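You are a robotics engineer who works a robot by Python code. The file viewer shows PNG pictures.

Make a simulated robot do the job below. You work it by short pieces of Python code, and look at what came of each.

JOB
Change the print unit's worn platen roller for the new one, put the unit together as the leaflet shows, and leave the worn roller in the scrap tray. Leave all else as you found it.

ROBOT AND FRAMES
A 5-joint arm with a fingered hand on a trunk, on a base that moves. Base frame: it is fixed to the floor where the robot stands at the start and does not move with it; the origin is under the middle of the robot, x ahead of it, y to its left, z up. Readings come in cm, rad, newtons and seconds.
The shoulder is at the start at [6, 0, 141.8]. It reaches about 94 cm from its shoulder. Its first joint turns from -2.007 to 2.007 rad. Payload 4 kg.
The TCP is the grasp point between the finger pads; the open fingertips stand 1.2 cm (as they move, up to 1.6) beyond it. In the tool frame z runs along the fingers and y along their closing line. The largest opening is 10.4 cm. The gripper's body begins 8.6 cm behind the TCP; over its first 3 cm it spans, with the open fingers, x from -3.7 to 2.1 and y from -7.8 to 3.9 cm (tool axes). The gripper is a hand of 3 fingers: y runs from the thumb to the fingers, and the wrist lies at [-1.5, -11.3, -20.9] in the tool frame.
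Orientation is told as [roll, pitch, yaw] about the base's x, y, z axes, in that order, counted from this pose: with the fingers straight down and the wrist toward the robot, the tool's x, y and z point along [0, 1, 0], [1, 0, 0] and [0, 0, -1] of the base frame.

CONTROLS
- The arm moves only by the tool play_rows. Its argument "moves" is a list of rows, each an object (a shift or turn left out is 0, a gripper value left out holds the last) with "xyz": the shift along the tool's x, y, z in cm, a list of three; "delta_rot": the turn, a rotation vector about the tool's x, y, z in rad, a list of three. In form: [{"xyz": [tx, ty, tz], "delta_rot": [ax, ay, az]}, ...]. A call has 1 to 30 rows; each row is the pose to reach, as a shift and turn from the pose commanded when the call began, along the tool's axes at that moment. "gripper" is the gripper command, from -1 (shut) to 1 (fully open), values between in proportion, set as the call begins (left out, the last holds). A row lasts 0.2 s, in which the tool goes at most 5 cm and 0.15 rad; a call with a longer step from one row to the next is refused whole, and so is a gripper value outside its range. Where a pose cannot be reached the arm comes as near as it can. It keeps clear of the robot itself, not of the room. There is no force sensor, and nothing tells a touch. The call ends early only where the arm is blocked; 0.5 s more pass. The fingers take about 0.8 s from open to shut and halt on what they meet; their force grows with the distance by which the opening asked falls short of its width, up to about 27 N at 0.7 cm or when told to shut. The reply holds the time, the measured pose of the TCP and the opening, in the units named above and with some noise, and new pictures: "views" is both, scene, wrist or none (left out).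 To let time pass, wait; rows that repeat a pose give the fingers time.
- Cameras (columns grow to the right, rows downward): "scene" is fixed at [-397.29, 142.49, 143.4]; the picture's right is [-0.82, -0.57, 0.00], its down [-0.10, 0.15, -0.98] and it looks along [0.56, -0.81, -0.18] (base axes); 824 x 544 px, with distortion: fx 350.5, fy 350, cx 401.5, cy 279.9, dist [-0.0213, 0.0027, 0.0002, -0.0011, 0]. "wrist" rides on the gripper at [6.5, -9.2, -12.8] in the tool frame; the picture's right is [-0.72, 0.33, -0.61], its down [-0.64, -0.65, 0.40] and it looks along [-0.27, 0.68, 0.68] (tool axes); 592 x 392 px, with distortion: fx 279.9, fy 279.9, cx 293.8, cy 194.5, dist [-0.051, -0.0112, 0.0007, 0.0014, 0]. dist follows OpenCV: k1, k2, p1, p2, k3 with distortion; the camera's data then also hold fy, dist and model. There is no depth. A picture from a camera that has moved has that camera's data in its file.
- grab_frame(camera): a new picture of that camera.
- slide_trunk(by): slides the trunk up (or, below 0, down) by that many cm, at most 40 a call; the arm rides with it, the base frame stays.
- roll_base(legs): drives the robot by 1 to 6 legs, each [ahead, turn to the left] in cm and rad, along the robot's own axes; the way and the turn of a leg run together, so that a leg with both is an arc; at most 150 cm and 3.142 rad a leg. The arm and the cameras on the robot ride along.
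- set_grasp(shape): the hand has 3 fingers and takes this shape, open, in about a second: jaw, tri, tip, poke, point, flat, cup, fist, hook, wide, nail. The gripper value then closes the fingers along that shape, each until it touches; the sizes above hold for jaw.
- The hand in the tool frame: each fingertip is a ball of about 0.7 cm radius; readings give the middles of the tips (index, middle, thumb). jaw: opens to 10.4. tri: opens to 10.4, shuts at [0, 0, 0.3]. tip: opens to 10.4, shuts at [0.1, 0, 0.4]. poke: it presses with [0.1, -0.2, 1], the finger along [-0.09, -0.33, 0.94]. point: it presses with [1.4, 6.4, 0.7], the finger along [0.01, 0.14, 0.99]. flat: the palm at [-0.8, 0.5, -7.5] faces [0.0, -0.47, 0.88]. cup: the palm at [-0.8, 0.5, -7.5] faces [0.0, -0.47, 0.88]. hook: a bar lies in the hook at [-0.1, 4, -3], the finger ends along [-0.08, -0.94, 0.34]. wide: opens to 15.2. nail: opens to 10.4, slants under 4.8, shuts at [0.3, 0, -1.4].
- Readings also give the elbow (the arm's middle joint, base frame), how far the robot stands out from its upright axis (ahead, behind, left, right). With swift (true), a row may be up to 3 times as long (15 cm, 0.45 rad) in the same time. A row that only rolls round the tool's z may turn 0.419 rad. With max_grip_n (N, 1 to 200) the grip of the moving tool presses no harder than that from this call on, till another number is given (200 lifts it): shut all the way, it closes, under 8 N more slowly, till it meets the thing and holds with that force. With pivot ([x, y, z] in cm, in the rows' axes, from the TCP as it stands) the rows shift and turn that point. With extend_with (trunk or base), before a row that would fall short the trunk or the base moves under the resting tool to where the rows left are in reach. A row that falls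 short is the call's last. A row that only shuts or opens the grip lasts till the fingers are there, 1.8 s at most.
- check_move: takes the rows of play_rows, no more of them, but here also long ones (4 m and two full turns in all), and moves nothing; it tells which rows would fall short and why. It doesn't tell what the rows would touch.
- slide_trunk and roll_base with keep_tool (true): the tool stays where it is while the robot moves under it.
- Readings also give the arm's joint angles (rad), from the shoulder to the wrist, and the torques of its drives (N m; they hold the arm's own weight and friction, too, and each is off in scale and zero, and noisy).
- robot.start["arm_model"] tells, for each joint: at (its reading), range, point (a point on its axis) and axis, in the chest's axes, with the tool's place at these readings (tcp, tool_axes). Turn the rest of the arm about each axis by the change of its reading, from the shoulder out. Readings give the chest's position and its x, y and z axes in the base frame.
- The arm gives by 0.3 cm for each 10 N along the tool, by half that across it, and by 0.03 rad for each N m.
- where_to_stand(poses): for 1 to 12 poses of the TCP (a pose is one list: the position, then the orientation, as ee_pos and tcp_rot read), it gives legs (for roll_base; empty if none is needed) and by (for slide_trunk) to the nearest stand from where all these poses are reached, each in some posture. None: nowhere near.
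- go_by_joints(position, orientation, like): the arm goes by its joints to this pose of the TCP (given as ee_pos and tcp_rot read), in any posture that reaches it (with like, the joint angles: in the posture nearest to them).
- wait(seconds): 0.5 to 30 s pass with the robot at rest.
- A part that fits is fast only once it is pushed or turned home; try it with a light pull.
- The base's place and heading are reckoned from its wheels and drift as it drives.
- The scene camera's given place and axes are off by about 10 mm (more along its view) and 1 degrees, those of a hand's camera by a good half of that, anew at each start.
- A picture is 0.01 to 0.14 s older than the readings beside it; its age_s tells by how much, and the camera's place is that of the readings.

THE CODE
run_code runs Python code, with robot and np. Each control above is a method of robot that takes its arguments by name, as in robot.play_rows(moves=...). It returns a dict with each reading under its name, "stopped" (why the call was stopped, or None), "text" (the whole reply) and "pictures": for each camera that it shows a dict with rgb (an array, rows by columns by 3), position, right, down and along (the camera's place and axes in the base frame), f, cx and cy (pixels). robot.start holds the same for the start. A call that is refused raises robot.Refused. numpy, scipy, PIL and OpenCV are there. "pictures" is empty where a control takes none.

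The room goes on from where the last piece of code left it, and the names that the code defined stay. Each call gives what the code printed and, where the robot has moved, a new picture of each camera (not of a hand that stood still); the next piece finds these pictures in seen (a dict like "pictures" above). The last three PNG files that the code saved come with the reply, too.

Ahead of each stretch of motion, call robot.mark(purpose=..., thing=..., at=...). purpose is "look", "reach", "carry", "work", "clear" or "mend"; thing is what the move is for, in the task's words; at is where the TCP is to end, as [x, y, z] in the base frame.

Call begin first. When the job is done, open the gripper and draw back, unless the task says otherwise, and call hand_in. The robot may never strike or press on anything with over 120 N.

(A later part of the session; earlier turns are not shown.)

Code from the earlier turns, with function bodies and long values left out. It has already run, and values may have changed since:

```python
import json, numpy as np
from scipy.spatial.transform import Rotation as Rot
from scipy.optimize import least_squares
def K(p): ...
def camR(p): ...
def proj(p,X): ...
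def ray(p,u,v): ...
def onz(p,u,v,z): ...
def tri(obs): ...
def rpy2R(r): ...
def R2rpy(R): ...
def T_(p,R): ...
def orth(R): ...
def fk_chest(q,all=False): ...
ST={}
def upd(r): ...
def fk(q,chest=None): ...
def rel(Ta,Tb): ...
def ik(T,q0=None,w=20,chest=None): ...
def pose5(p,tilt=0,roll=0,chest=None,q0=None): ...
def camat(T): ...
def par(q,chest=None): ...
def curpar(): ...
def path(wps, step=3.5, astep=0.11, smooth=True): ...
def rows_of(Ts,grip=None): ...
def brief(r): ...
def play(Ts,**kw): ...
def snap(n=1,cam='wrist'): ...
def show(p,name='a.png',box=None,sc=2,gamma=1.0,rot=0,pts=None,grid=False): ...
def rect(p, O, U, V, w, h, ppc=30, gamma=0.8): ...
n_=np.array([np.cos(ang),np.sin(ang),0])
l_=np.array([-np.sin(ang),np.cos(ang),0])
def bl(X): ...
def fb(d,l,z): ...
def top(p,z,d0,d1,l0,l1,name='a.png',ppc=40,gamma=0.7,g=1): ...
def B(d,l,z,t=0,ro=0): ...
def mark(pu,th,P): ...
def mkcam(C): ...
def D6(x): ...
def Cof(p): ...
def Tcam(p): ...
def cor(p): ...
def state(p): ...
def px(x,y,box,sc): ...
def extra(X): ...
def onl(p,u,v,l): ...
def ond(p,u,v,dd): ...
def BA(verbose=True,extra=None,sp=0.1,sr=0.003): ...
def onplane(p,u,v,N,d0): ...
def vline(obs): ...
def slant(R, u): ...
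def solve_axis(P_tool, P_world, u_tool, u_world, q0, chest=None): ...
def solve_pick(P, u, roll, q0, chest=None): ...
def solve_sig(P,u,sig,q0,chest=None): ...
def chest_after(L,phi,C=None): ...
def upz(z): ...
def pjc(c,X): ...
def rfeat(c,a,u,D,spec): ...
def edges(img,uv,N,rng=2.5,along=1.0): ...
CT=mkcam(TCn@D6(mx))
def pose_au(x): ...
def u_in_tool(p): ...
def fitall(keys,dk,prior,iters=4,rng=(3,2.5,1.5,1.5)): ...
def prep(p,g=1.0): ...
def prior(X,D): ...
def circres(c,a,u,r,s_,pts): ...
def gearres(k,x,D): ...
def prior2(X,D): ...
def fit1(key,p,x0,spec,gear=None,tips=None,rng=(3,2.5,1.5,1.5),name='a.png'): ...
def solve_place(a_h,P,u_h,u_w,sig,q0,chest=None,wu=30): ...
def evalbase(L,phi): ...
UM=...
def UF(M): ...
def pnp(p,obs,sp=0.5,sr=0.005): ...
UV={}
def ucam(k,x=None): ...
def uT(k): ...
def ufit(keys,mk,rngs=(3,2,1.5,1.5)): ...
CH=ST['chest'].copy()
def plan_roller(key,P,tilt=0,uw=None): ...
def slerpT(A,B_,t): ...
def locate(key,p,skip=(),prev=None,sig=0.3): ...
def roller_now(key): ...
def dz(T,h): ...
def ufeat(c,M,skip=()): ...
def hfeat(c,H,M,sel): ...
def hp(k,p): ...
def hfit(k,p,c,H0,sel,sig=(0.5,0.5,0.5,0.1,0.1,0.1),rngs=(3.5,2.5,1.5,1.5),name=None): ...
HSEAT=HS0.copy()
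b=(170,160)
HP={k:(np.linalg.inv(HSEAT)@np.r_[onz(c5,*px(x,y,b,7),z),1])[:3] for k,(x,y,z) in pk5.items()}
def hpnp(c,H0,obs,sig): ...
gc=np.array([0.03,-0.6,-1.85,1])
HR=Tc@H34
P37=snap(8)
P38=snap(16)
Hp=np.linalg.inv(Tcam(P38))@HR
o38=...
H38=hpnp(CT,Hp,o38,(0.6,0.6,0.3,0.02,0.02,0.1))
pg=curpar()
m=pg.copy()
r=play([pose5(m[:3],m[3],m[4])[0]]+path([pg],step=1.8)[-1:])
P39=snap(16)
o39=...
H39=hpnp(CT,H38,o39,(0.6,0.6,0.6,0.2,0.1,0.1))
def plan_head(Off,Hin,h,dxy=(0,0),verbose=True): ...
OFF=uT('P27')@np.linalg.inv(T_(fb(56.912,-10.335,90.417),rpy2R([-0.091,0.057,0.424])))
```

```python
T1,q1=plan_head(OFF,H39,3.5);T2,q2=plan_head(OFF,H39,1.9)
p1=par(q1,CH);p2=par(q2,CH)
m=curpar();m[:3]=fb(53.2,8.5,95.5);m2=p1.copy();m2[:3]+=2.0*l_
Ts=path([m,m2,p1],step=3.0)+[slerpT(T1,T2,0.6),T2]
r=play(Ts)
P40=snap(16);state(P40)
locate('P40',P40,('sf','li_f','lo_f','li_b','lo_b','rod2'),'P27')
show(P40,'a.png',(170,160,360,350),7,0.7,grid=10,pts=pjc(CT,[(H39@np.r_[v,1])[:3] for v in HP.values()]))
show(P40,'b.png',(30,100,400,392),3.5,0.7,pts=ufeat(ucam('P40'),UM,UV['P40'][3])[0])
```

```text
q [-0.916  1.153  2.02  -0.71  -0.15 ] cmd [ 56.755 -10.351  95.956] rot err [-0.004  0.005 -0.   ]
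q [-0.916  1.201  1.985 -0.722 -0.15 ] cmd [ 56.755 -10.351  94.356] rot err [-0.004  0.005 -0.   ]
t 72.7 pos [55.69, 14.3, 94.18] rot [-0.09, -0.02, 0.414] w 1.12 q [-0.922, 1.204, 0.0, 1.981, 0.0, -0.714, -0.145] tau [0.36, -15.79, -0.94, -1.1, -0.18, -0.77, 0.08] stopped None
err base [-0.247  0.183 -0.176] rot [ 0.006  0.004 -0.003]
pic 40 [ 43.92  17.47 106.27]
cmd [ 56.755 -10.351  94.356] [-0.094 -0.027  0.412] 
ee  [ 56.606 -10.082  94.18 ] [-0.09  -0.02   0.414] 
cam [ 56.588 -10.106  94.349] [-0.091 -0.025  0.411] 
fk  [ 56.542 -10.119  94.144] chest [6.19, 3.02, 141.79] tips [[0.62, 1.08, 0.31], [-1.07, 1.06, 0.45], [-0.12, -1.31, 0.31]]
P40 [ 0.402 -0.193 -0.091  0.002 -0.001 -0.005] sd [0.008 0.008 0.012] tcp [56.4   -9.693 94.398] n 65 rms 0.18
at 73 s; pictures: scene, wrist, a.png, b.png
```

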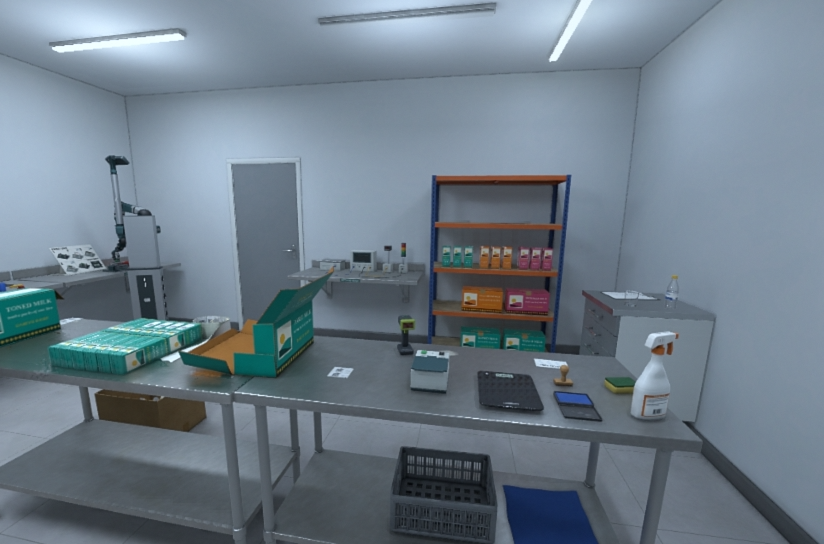

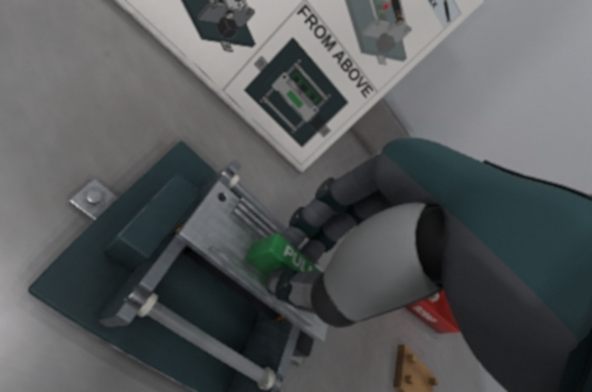

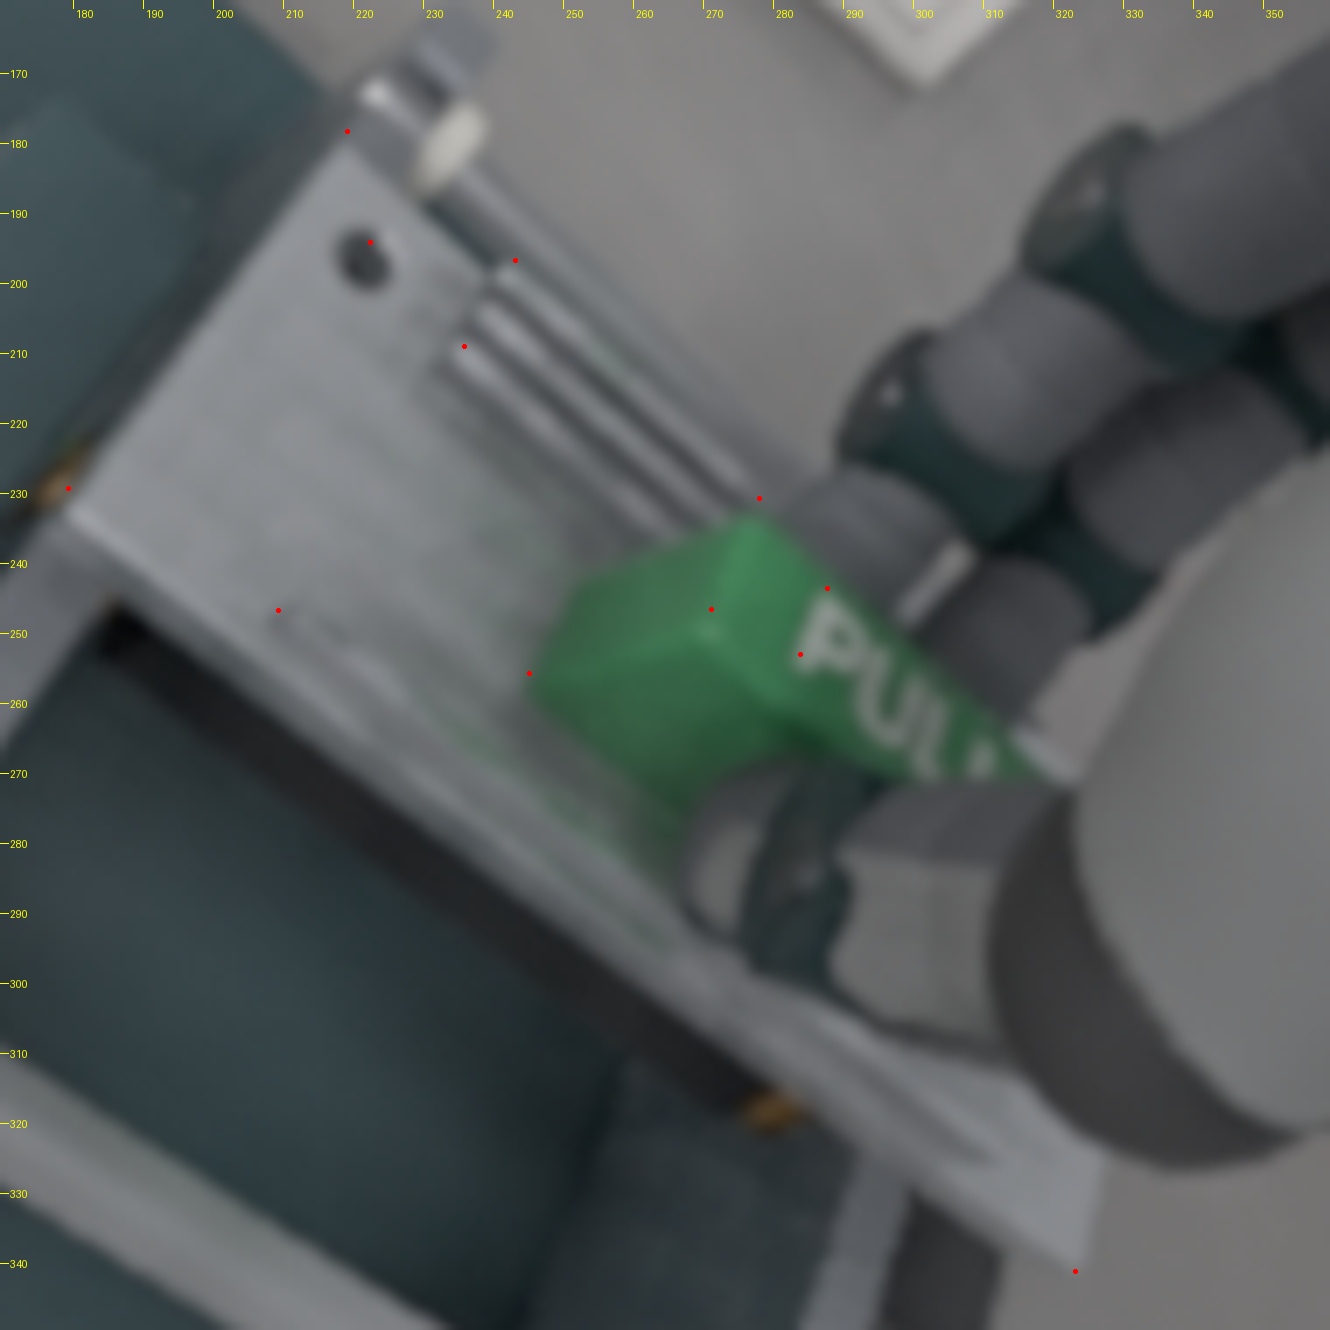

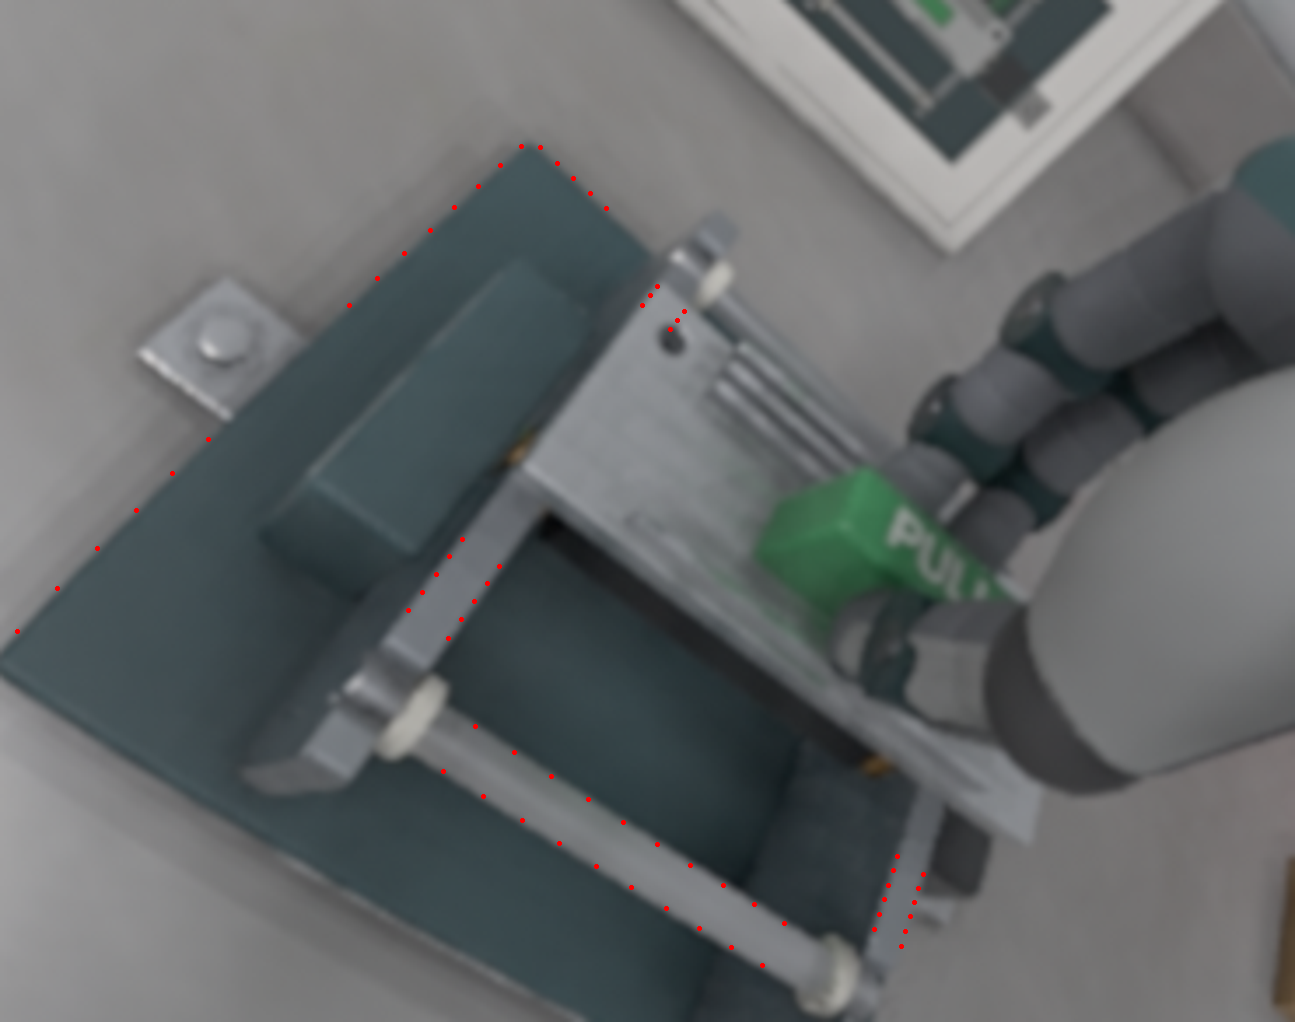

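```python
o40={k:px(x,y,b,7) for k,(x,y) in {'FL':(68,512),'BL':(344,147),'hole':(365,260),'fin3':(509,272),'fin1':(458,357),'FR':(1082,1272),'gBL':(755,510),'gFL':(708,628),'g0':(527,686),'Pb':(802,668),'Pt':(825,603)}.items()}
H40=hpnp(CT,H39,o40,(0.6,0.6,0.6,0.2,0.1,0.1));print(H40@gc,H40[:3,:3])
def head_now(key,Hin):
    H=uT(key)@Hin
    for nm,p in (('L',[5.37,1.4,0.35,1]),('R',[-5.45,1.4,0.35,1])): print(nm,bl((H@p-HSEAT@p)[:3]))
    print('rot',Rot.from_matrix(HSEAT[:3,:3].T@H[:3,:3]).as_rotvec())
head_now('P40',H40)
UV['P40'][3]=('sf','li_f','lo_f','li_b','lo_b','rod2')
OFF=uT('P40')@np.linalg.inv(ST['cmd'])
for h in (1.3,0.7,0): plan_head(OFF,H40,h)
# cross-check: where the seated head of pictures 3 and 4 lies against the model seat
for k,o in (('P3',{'FL':(94.6,190.2),'BL':(127.7,148.8),'FR':(228.8,260.6),'gBL':(164.4,181.3),'hole':px(498,547,(20,40),4.5)}),('P4',{kk:px(x,y,(100,120),4.5) for kk,(x,y) in {'FL':(281,570),'BL':(448,357),'gBL':(658,556),'gFL':(622,626),'hole':(462,422)}.items()})):
    hpnp(ucam(k),HSEAT,o,(0.3,0.3,0.01,0.001,0.001,0.03))
```

```text
dx [-0.082 -0.035  0.057 -0.005 -0.006 -0.012] sd [0.023 0.029 0.042 0.007 0.005 0.003] res {'FL': 0.3, 'BL': 0.4, 'hole': 0.3, 'fin3': 0.3, 'fin1': 0.7, 'FR': 0.1, 'gBL': 0.4, 'gFL': 0.5, 'g0': 0.4, 'Pb': 0.5, 'Pt': 0.2}
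[-0.23  -0.274  0.575  1.   ] [[ 0.995  0.03   0.094]
 [-0.028  0.999 -0.018]
 [-0.094  0.015  0.995]]
L [-0.145 -0.076  1.73 ]
R [-0.021 -0.075  1.712]
rot [-0.005  0.002 -0.011]
q [-0.916  1.215  1.974 -0.726 -0.136] cmd [ 56.84  -10.285  93.933] rot err [-0.008  0.01  -0.001]
q [-0.916  1.233  1.96  -0.73  -0.136] cmd [ 56.84  -10.285  93.333] rot err [-0.008  0.01  -0.001]
q [-0.916  1.253  1.943 -0.735 -0.136] cmd [ 56.84  -10.285  92.633] rot err [-0.008  0.01  -0.001]
dx [ 0.106 -0.097  0.    -0.     0.     0.003] sd [0.023 0.024 0.01  0.001 0.001 0.005] res {'FL': 0.8, 'BL': 0.8, 'FR': 0.8, 'gBL': 0.4, 'hole': 0.6}
dx [ 0.032 -0.101 -0.    -0.     0.     0.005] sd [0.018 0.04  0.01  0.001 0.001 0.007] res {'FL': 0.3, 'BL': 0.9, 'gBL': 0.3, 'gFL': 1.2, 'hole': 0.3}
at 73 s; pictures: none, as the robot has not moved
```

```python
DXY=(-0.04,0.03)
Ts=[plan_head(OFF,H40,h,DXY)[0] for h in (1.45,1.15,0.9,0.65)]
r=play(Ts)
P41=snap(16);state(P41)
locate('P41',P41,('sf','li_f','lo_f','li_b','lo_b','rod2'),'P40');head_now('P41',H40)
show(P41,'a.png',(170,160,360,350),7,0.7,grid=10,pts=pjc(CT,[(H40@np.r_[v,1])[:3] for v in HP.values()]))
```

```text
q [-0.917  1.21   1.978 -0.727 -0.136] cmd [ 56.799 -10.256  94.082] rot err [-0.008  0.011 -0.001]
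q [-0.917  1.219  1.972 -0.729 -0.136] cmd [ 56.799 -10.256  93.782] rot err [-0.008  0.011 -0.001]
q [-0.917  1.227  1.966 -0.731 -0.136] cmd [ 56.799 -10.256  93.532] rot err [-0.008  0.011 -0.001]
q [-0.917  1.234  1.96  -0.732 -0.136] cmd [ 56.799 -10.256  93.282] rot err [-0.008  0.011 -0.001]
t 74.0 pos [55.93, 14.48, 93.02] rot [-0.082, -0.026, 0.403] w 0.9 q [-0.923, 1.239, 0.0, 1.95, 0.0, -0.724, -0.131] tau [0.49, -16.79, -0.78, -0.86, -0.14, -1.02, 0.14] stopped None
err base [-0.008  0.258 -0.262] rot [ 0.003  0.003 -0.003]
pic 41 [ 44.03  17.77 105.07]
cmd [ 56.799 -10.256  93.282] [-0.085 -0.029  0.401] 
ee  [ 56.899 -10.018  93.02 ] [-0.082 -0.026  0.403] 
cam [56.813 -9.819 93.111] [-0.08  -0.03   0.403] 
fk  [ 56.832 -10.047  93.055] chest [6.19, 3.03, 141.79] tips [[0.53, 1.09, 0.43], [-1.07, 1.06, 0.45], [-0.14, -1.49, 0.37]]
P41 [ 0.191 -0.15  -0.189  0.001 -0.004 -0.002] sd [0.007 0.006 0.011] tcp [56.663 -9.609 93.279] n 67 rms 0.12
L [0.186 0.014 0.664]
R [0.199 0.014 0.555]
rot [-0.011  0.01  -0.001]
at 74 s; pictures: scene, wrist, a.png
```

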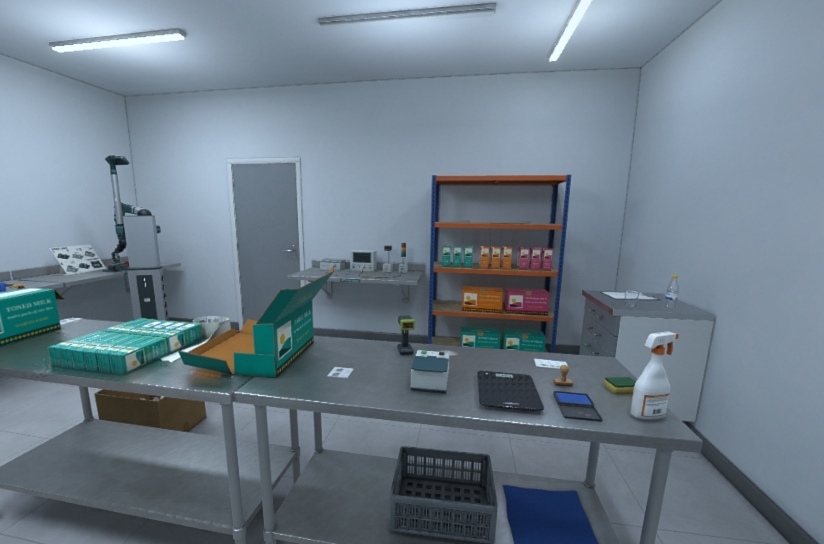

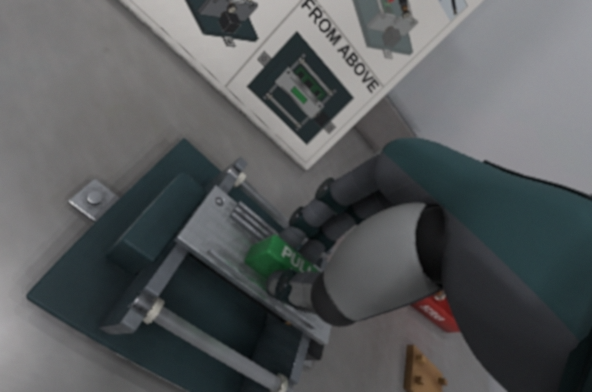

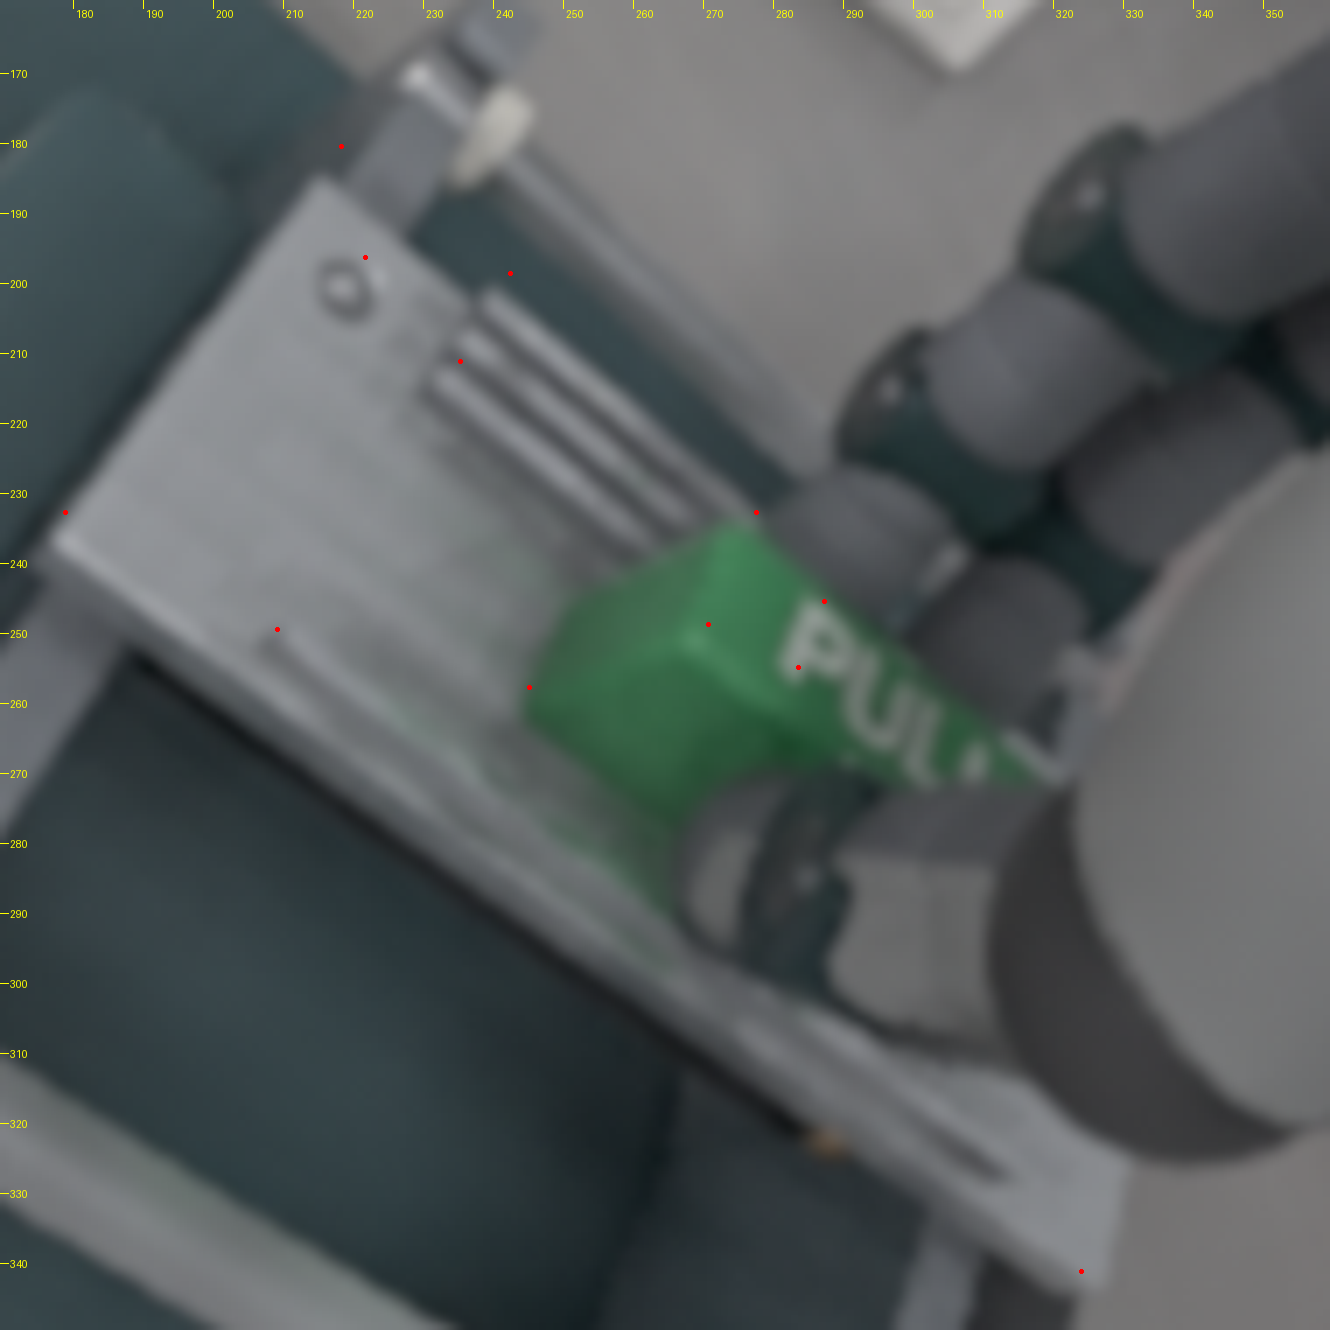

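```python
o41={k:px(x,y,b,7) for k,(x,y) in {'FL':(52,540),'BL':(322,177),'hole':(348,289),'fin3':(490,297),'fin1':(440,381),'FR':(1098,1287),'gBL':(740,518),'gFL':(696,638),'g0':(521,706),'Pb':(790,676),'Pt':(813,608)}.items()}
H41=hpnp(CT,H40,o41,(0.6,0.6,0.6,0.2,0.1,0.1));print(H41@gc,H41[:3,:3])
head_now('P41',H41)
```

```text
dx [-0.073 -0.141  0.079  0.032 -0.031 -0.003] sd [0.021 0.026 0.039 0.008 0.005 0.003] res {'FL': 0.1, 'BL': 0.3, 'hole': 0.5, 'fin3': 0.2, 'fin1': 0.7, 'FR': 0.0, 'gBL': 0.5, 'gFL': 0.7, 'g0': 0.3, 'Pb': 0.4, 'Pt': 0.1}
[-0.243 -0.357  0.638  1.   ] [[ 0.997  0.035  0.062]
 [-0.032  0.998 -0.049]
 [-0.063  0.047  0.997]]
L [ 0.021 -0.069  0.369]
R [ 0.062 -0.066  0.599]
rot [ 0.021 -0.021 -0.004]
at 74 s; pictures: none, as the robot has not moved
```

```python
T0=ST['cmd'].copy()
def sh(T,d,l,h): T=T.copy();T[:3,3]+=fb(d,l,h);return T
r=play([sh(T0,-0.08,0.02,-0.2),sh(T0,-0.1,0.02,-0.42),sh(T0,-0.1,0.02,-0.65)])
P42=snap(16);state(P42)
locate('P42',P42,('sf','li_f','lo_f','li_b','lo_b'),'P41')
Hs=np.linalg.inv(uT('P42'))@HSEAT
show(P42,'a.png',(170,160,360,350),7,0.7,grid=10,pts=pjc(CT,[(Hs@np.r_[v,1])[:3] for v in HP.values()]))
```

```text
t 75.1 pos [55.72, 14.38, 92.46] rot [-0.082, -0.026, 0.403] w 0.89 q [-0.923, 1.255, 0.0, 1.943, 0.0, -0.733, -0.133] tau [0.46, -14.78, -0.83, -0.01, -0.11, -0.32, 0.16] stopped None
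err base [-0.119  0.181 -0.172] rot [ 0.003  0.003 -0.003]
pic 42 [ 43.79  17.46 104.47]
cmd [ 56.699 -10.236  92.632] [-0.085 -0.029  0.401] 
ee  [ 56.666 -10.021  92.46 ] [-0.082 -0.026  0.403] 
cam [ 56.482 -10.028  92.54 ] [-0.083 -0.031  0.404] 
fk  [ 56.627 -10.028  92.503] chest [6.19, 3.03, 141.79] tips [[0.55, 1.21, 0.43], [-1.13, 1.2, 0.54], [-0.04, -1.42, 0.23]]
P42 [ 0.376 -0.029 -0.219  0.001 -0.002 -0.002] sd [0.006 0.005 0.011] tcp [56.457 -9.635 92.727] n 72 rms 0.21
at 75 s; pictures: scene, wrist, a.png
```

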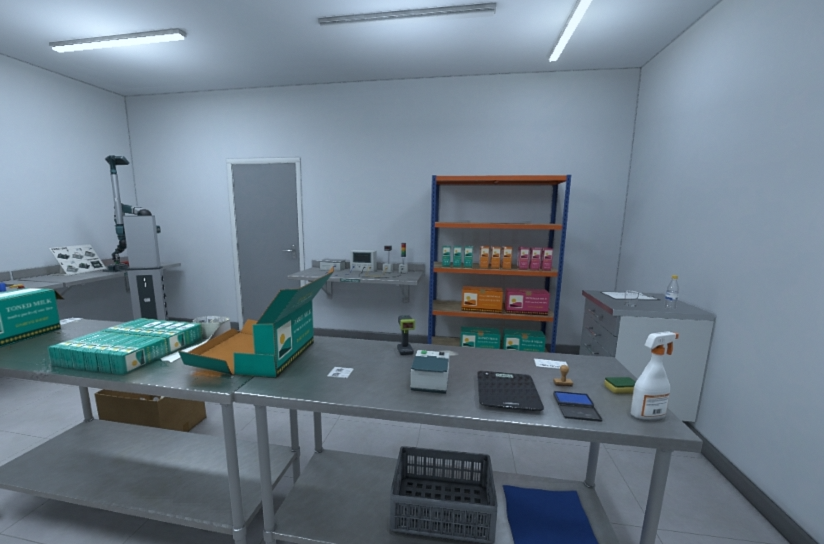

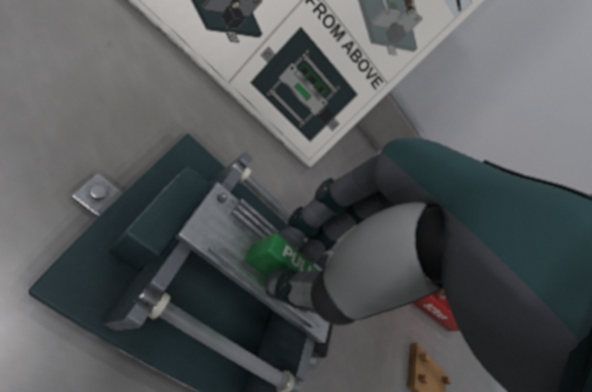

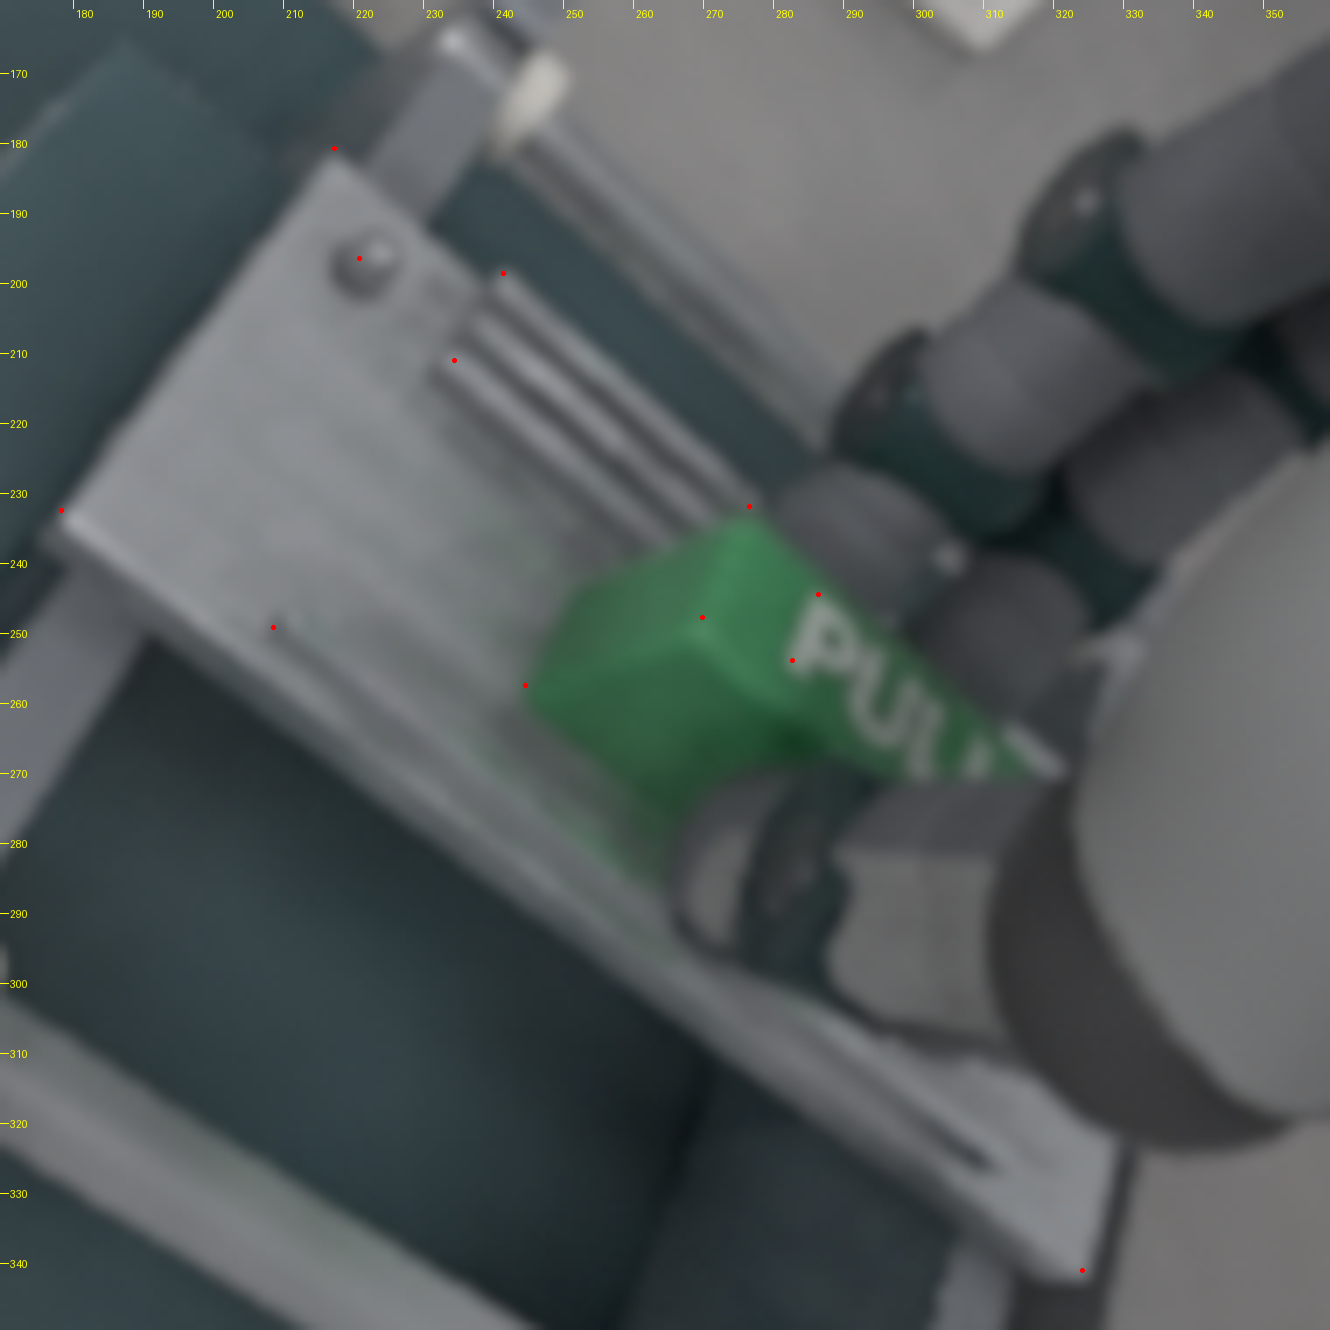

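```python
T0=ST['cmd'].copy()
mark('work','print head (press home)',T0[:3,3]-[0,0,0.6])
r=play([sh(T0,0,0,-0.1),sh(T0,0,0,-0.25),sh(T0,0,0,-0.42),sh(T0,0,0,-0.6)],gripper=-1)
P43=snap(16);state(P43)
locate('P43',P43,('sf','li_f','lo_f','li_b','lo_b'),'P42')
Hs=np.linalg.inv(uT('P43'))@HSEAT
show(P43,'a.png',(170,160,360,350),7,0.7,grid=10,pts=pjc(CT,[(Hs@np.r_[v,1])[:3] for v in HP.values()]))
```

```text
t 76.2 pos [55.87, 14.24, 92.4] rot [-0.083, -0.032, 0.4] w 0.78 q [-0.92, 1.262, 0.0, 1.936, 0.0, -0.737, -0.131] tau [-0.54, -9.6, -0.83, 2.55, -0.11, 1.36, -0.1] stopped None
err base [0.031 0.041 0.368] rot [-0.003  0.002  0.001]
pic 43 [ 44.01  17.51 104.42]
cmd [ 56.699 -10.236  92.032] [-0.085 -0.029  0.401] 
ee  [ 56.745 -10.211  92.4  ] [-0.083 -0.032  0.4  ] 
cam [ 56.718 -10.128  92.538] [-0.083 -0.036  0.399] 
fk  [ 56.714 -10.22   92.317] chest [6.18, 2.98, 141.79] tips [[1.3, 0.9, 0.31], [-1.04, 0.98, 0.34], [0.13, -1.37, 0.29]]
P43 [ 0.3   -0.191 -0.118  0.001 -0.002 -0.003] sd [0.006 0.005 0.01 ] tcp [56.533 -9.814 92.624] n 72 rms 0.16
at 76 s; pictures: scene, wrist, a.png
```

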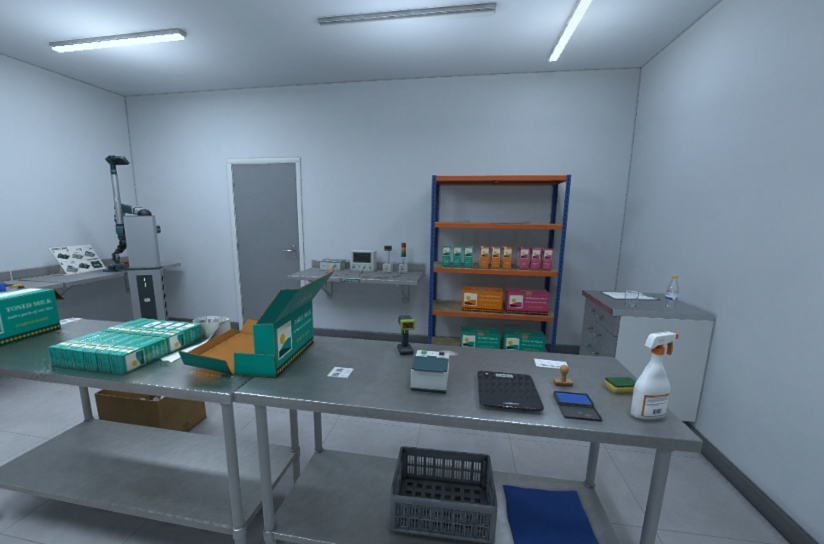

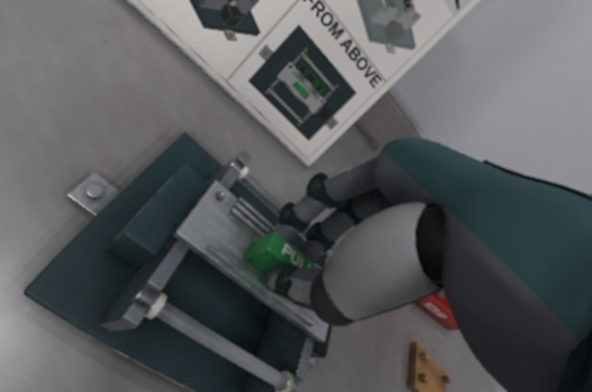

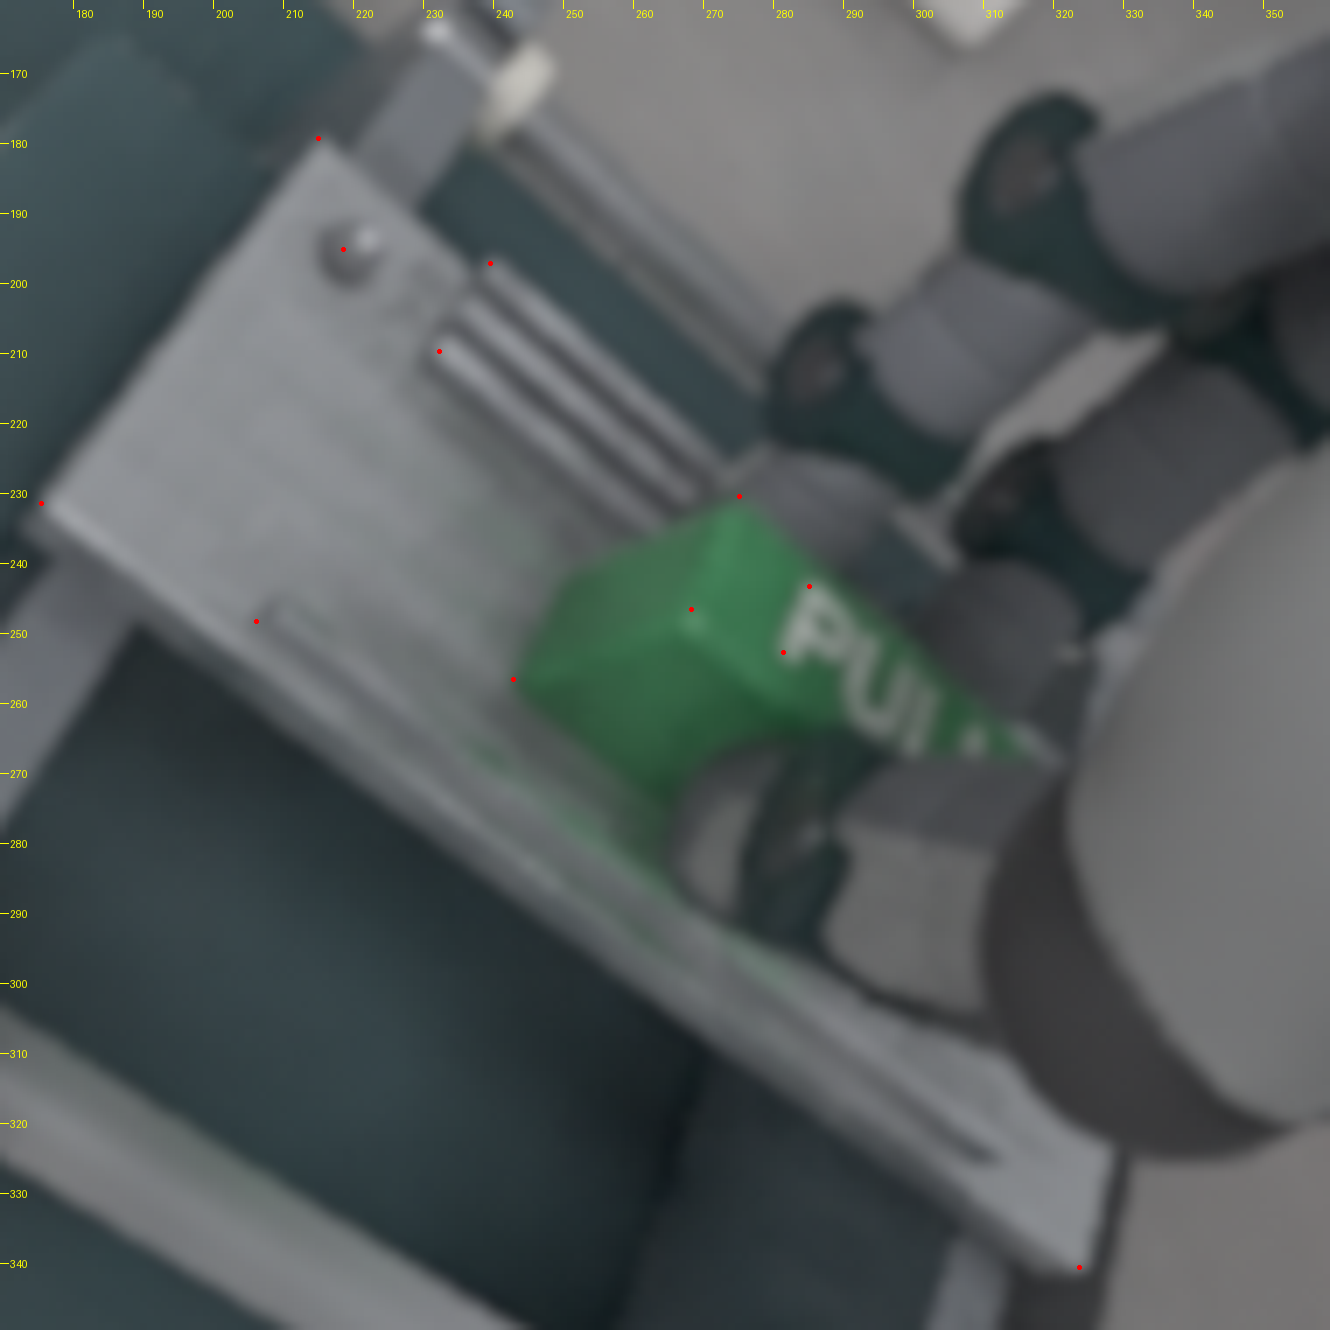

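```python
mark('work','print head (try with a light pull)',T0[:3,3]+[0,0,0.17])
r=play([sh(T0,0,0,-0.2),sh(T0,0,0,0.17)])
P44=snap(16);state(P44)
locate('P44',P44,('sf','li_f','lo_f','li_b','lo_b'),'P43')
Hs=np.linalg.inv(uT('P44'))@HSEAT
show(P44,'a.png',(170,160,360,350),7,0.7,grid=10,pts=pjc(CT,[(Hs@np.r_[v,1])[:3] for v in HP.values()]))
```

```text
t 76.8 pos [55.81, 14.36, 92.42] rot [-0.082, -0.026, 0.403] w 0.66 q [-0.923, 1.253, 0.0, 1.946, 0.0, -0.733, -0.131] tau [-1.13, -16.5, -0.79, -0.83, -0.15, -1.2, 0.32] stopped None
err base [-0.029  0.161 -0.382] rot [ 0.003  0.003 -0.003]
pic 44 [ 43.94  17.55 104.46]
cmd [ 56.699 -10.236  92.802] [-0.085 -0.029  0.401] 
ee  [ 56.74  -10.077  92.42 ] [-0.082 -0.026  0.403] 
cam [ 56.619 -10.017  92.508] [-0.082 -0.029  0.403] 
fk  [ 56.685 -10.003  92.477] chest [6.3, 3.09, 141.71] tips [[0.76, 0.9, 0.3], [-1.09, 1.12, 0.47], [-0.09, -1.19, 0.29]]
P44 [ 0.376 -0.16  -0.26   0.    -0.002 -0.003] sd [0.006 0.005 0.01 ] tcp [56.463 -9.618 92.732] n 72 rms 0.17
at 77 s; pictures: scene, wrist, a.png
```

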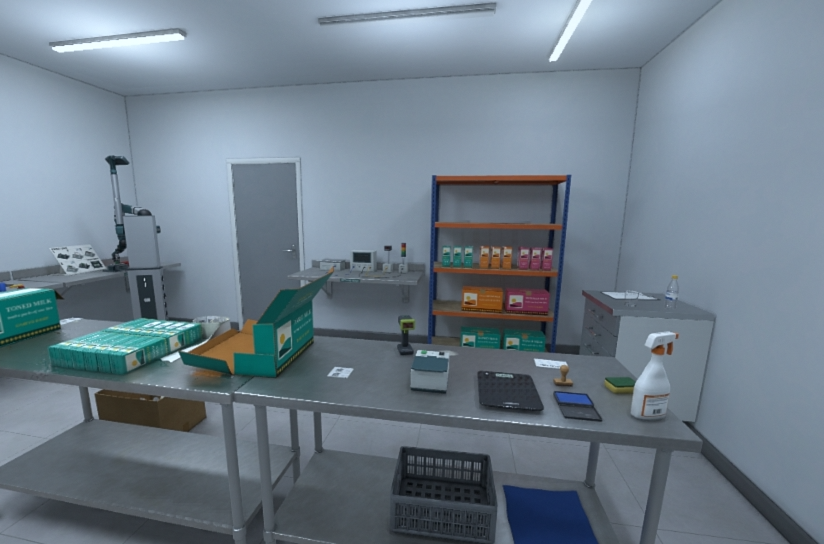

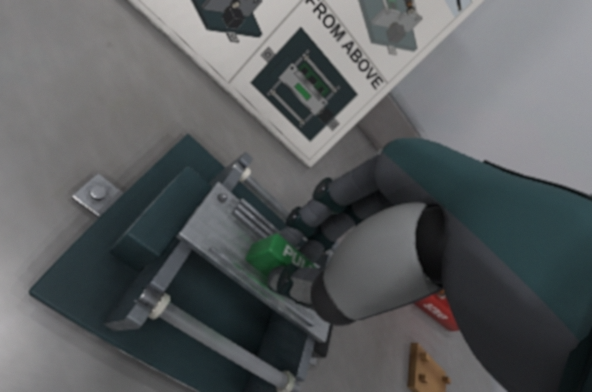

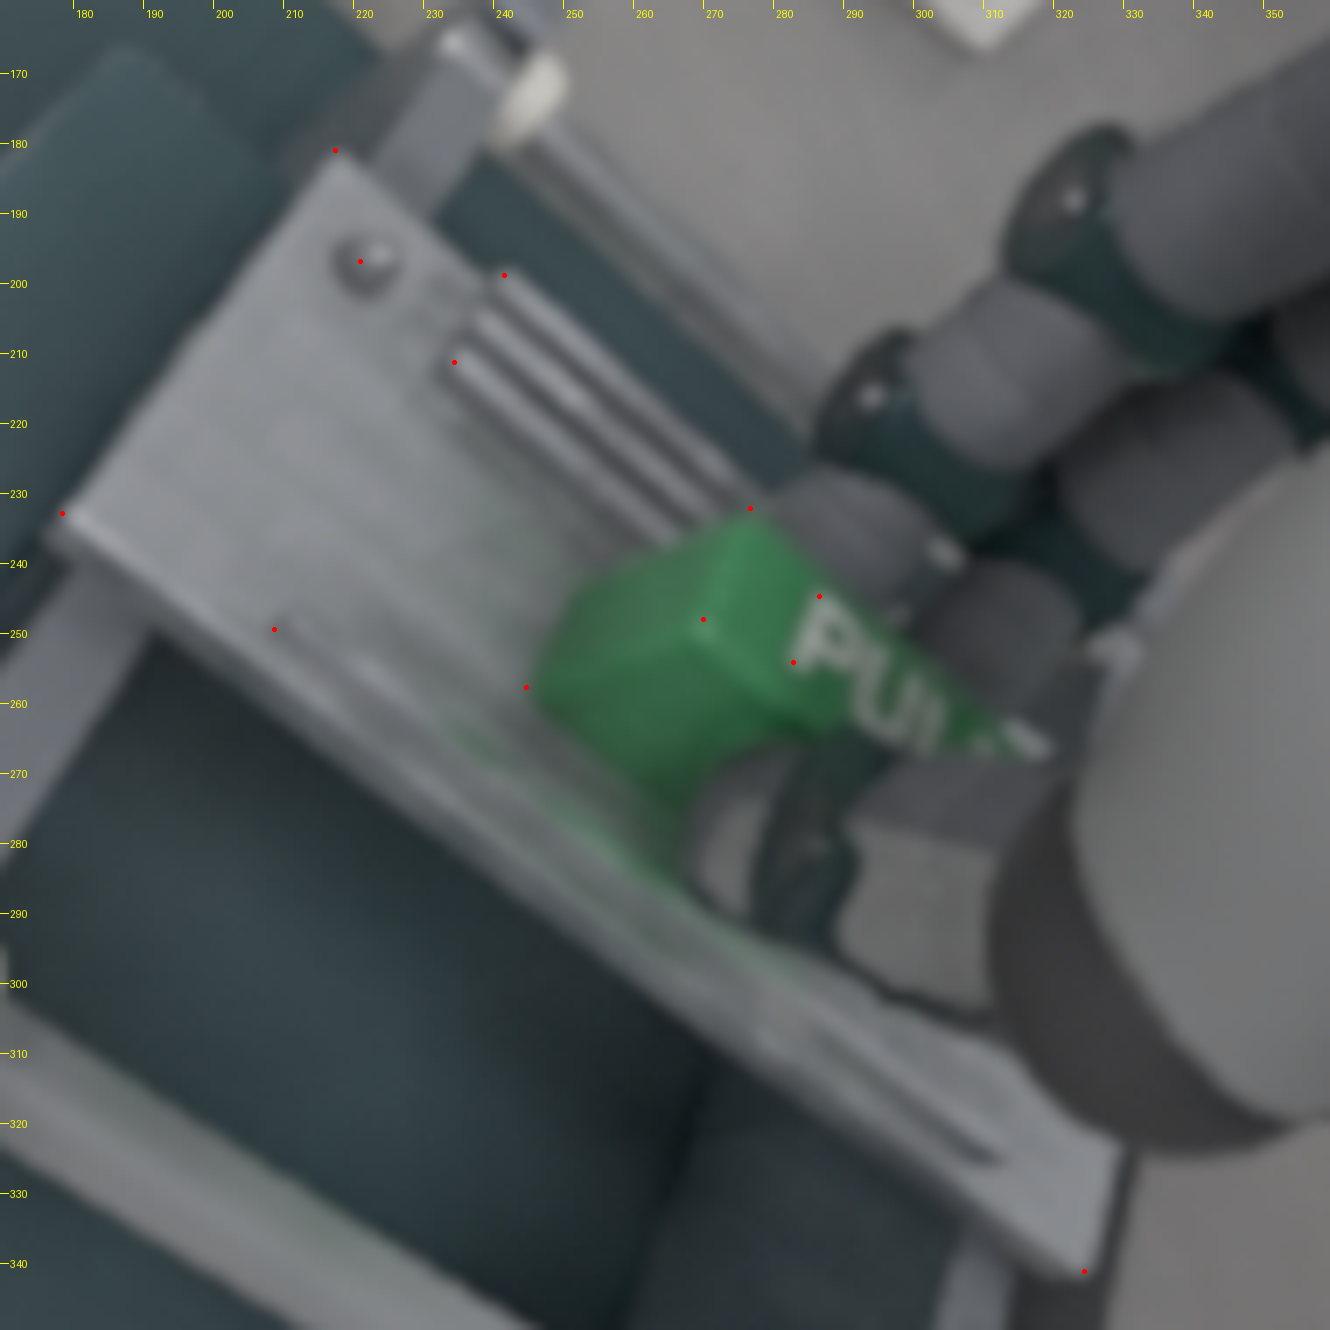

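```python
print(curpar())
print(np.round(ST['cmd'],3)); print(np.round(T0,3))
```

```text
[55.839 14.199 92.802  0.034 -0.134]
[[-0.386  0.92   0.06  55.839]
 [ 0.918  0.39  -0.067 14.199]
 [-0.085  0.029 -0.996 92.802]
 [ 0.     0.     0.     1.   ]]
[[-0.386  0.92   0.06  55.839]
 [ 0.918  0.39  -0.067 14.199]
 [-0.085  0.029 -0.996 92.632]
 [ 0.     0.     0.     1.   ]]
at 77 s; pictures: none, as the robot has not moved
```

```python
PE=B(52,-16,103,-0.1,0)
mark('clear','print head',PE)
r=play([sh(T0,0,0,0.1)],gripper=-0.2)
cp=curpar(); up=cp.copy(); up[2]=97.0
Ts=path([up,PE],step=2.5)
for T in Ts: print(np.round(bl(T[:3,3]),2))
print(r['opening'] if 'opening' in r else [k for k in r])
```

```text
t 78.0 pos [55.7, 14.43, 92.66] rot [-0.084, -0.026, 0.405] w 4.14 q [-0.923, 1.251, 0.0, 1.946, 0.0, -0.731, -0.131] tau [0.72, -15.59, -1.16, -0.77, -0.21, -0.68, 0.14] stopped None
err base [-0.139  0.231 -0.072] rot [ 0.003  0.001 -0.004]
[ 56.7  -10.24  95.01]
[ 56.42 -10.58  97.18]
[ 55.36 -11.88  98.71]
[ 54.24 -13.25 100.14]
[ 53.12 -14.63 101.57]
[ 52. -16. 103.]
['stopped', 'text', 'time', 'ee_pos', 'tcp_rot', 'grip_width', 'shape', 'fingertips', 'joint angles', 'joint torques', 'elbow', "joints allow a turn about the tool's z of", 'trunk travel left (down, up)', 'robot x, y, heading', 'stands out', 'chest position', 'chest axes', 'pictures']
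at 78 s; pictures: scene, wrist
```

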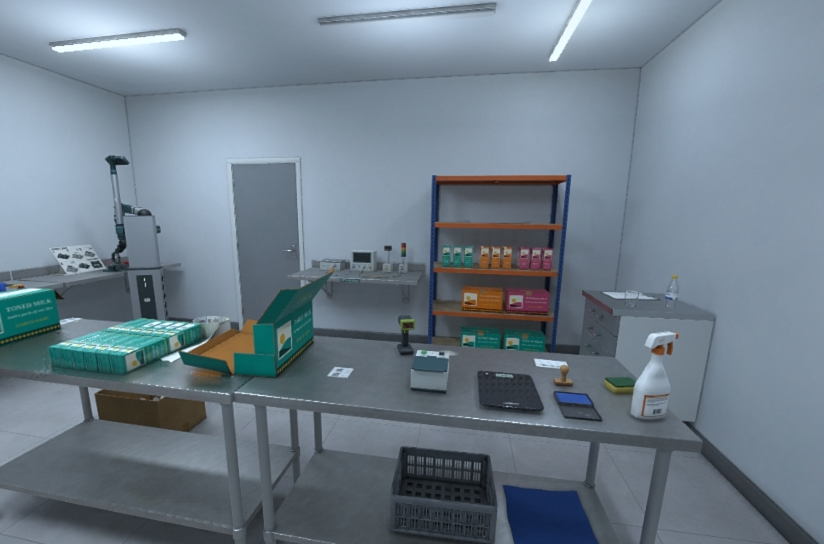

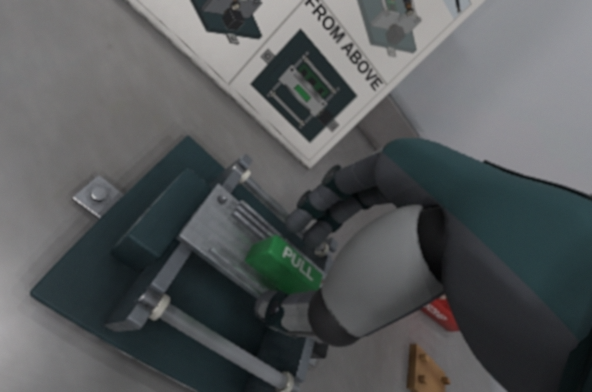

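```python
r=play(Ts,gripper=1)
P45=snap(4)
show(P45,'a.png',sc=2,gamma=0.75)
show(P45,'b.png',box=(40,90,400,392),sc=3.5,gamma=0.7)
```

```text
t 80.1 pos [53.78, 6.97, 102.8] rot [-0.002, 0.103, 0.138] w 10.29 q [-0.763, 0.902, 0.0, 2.197, 0.0, -0.501, -0.002] tau [0.71, -13.58, -0.9, -1.22, -0.15, -0.58, 0.06] stopped None
err base [-0.173 -0.035 -0.2  ] rot [ 0.003 -0.002 -0.001]
pic 45 [ 44.99  12.42 116.46]
at 80 s; pictures: scene, wrist, a.png, b.png
```

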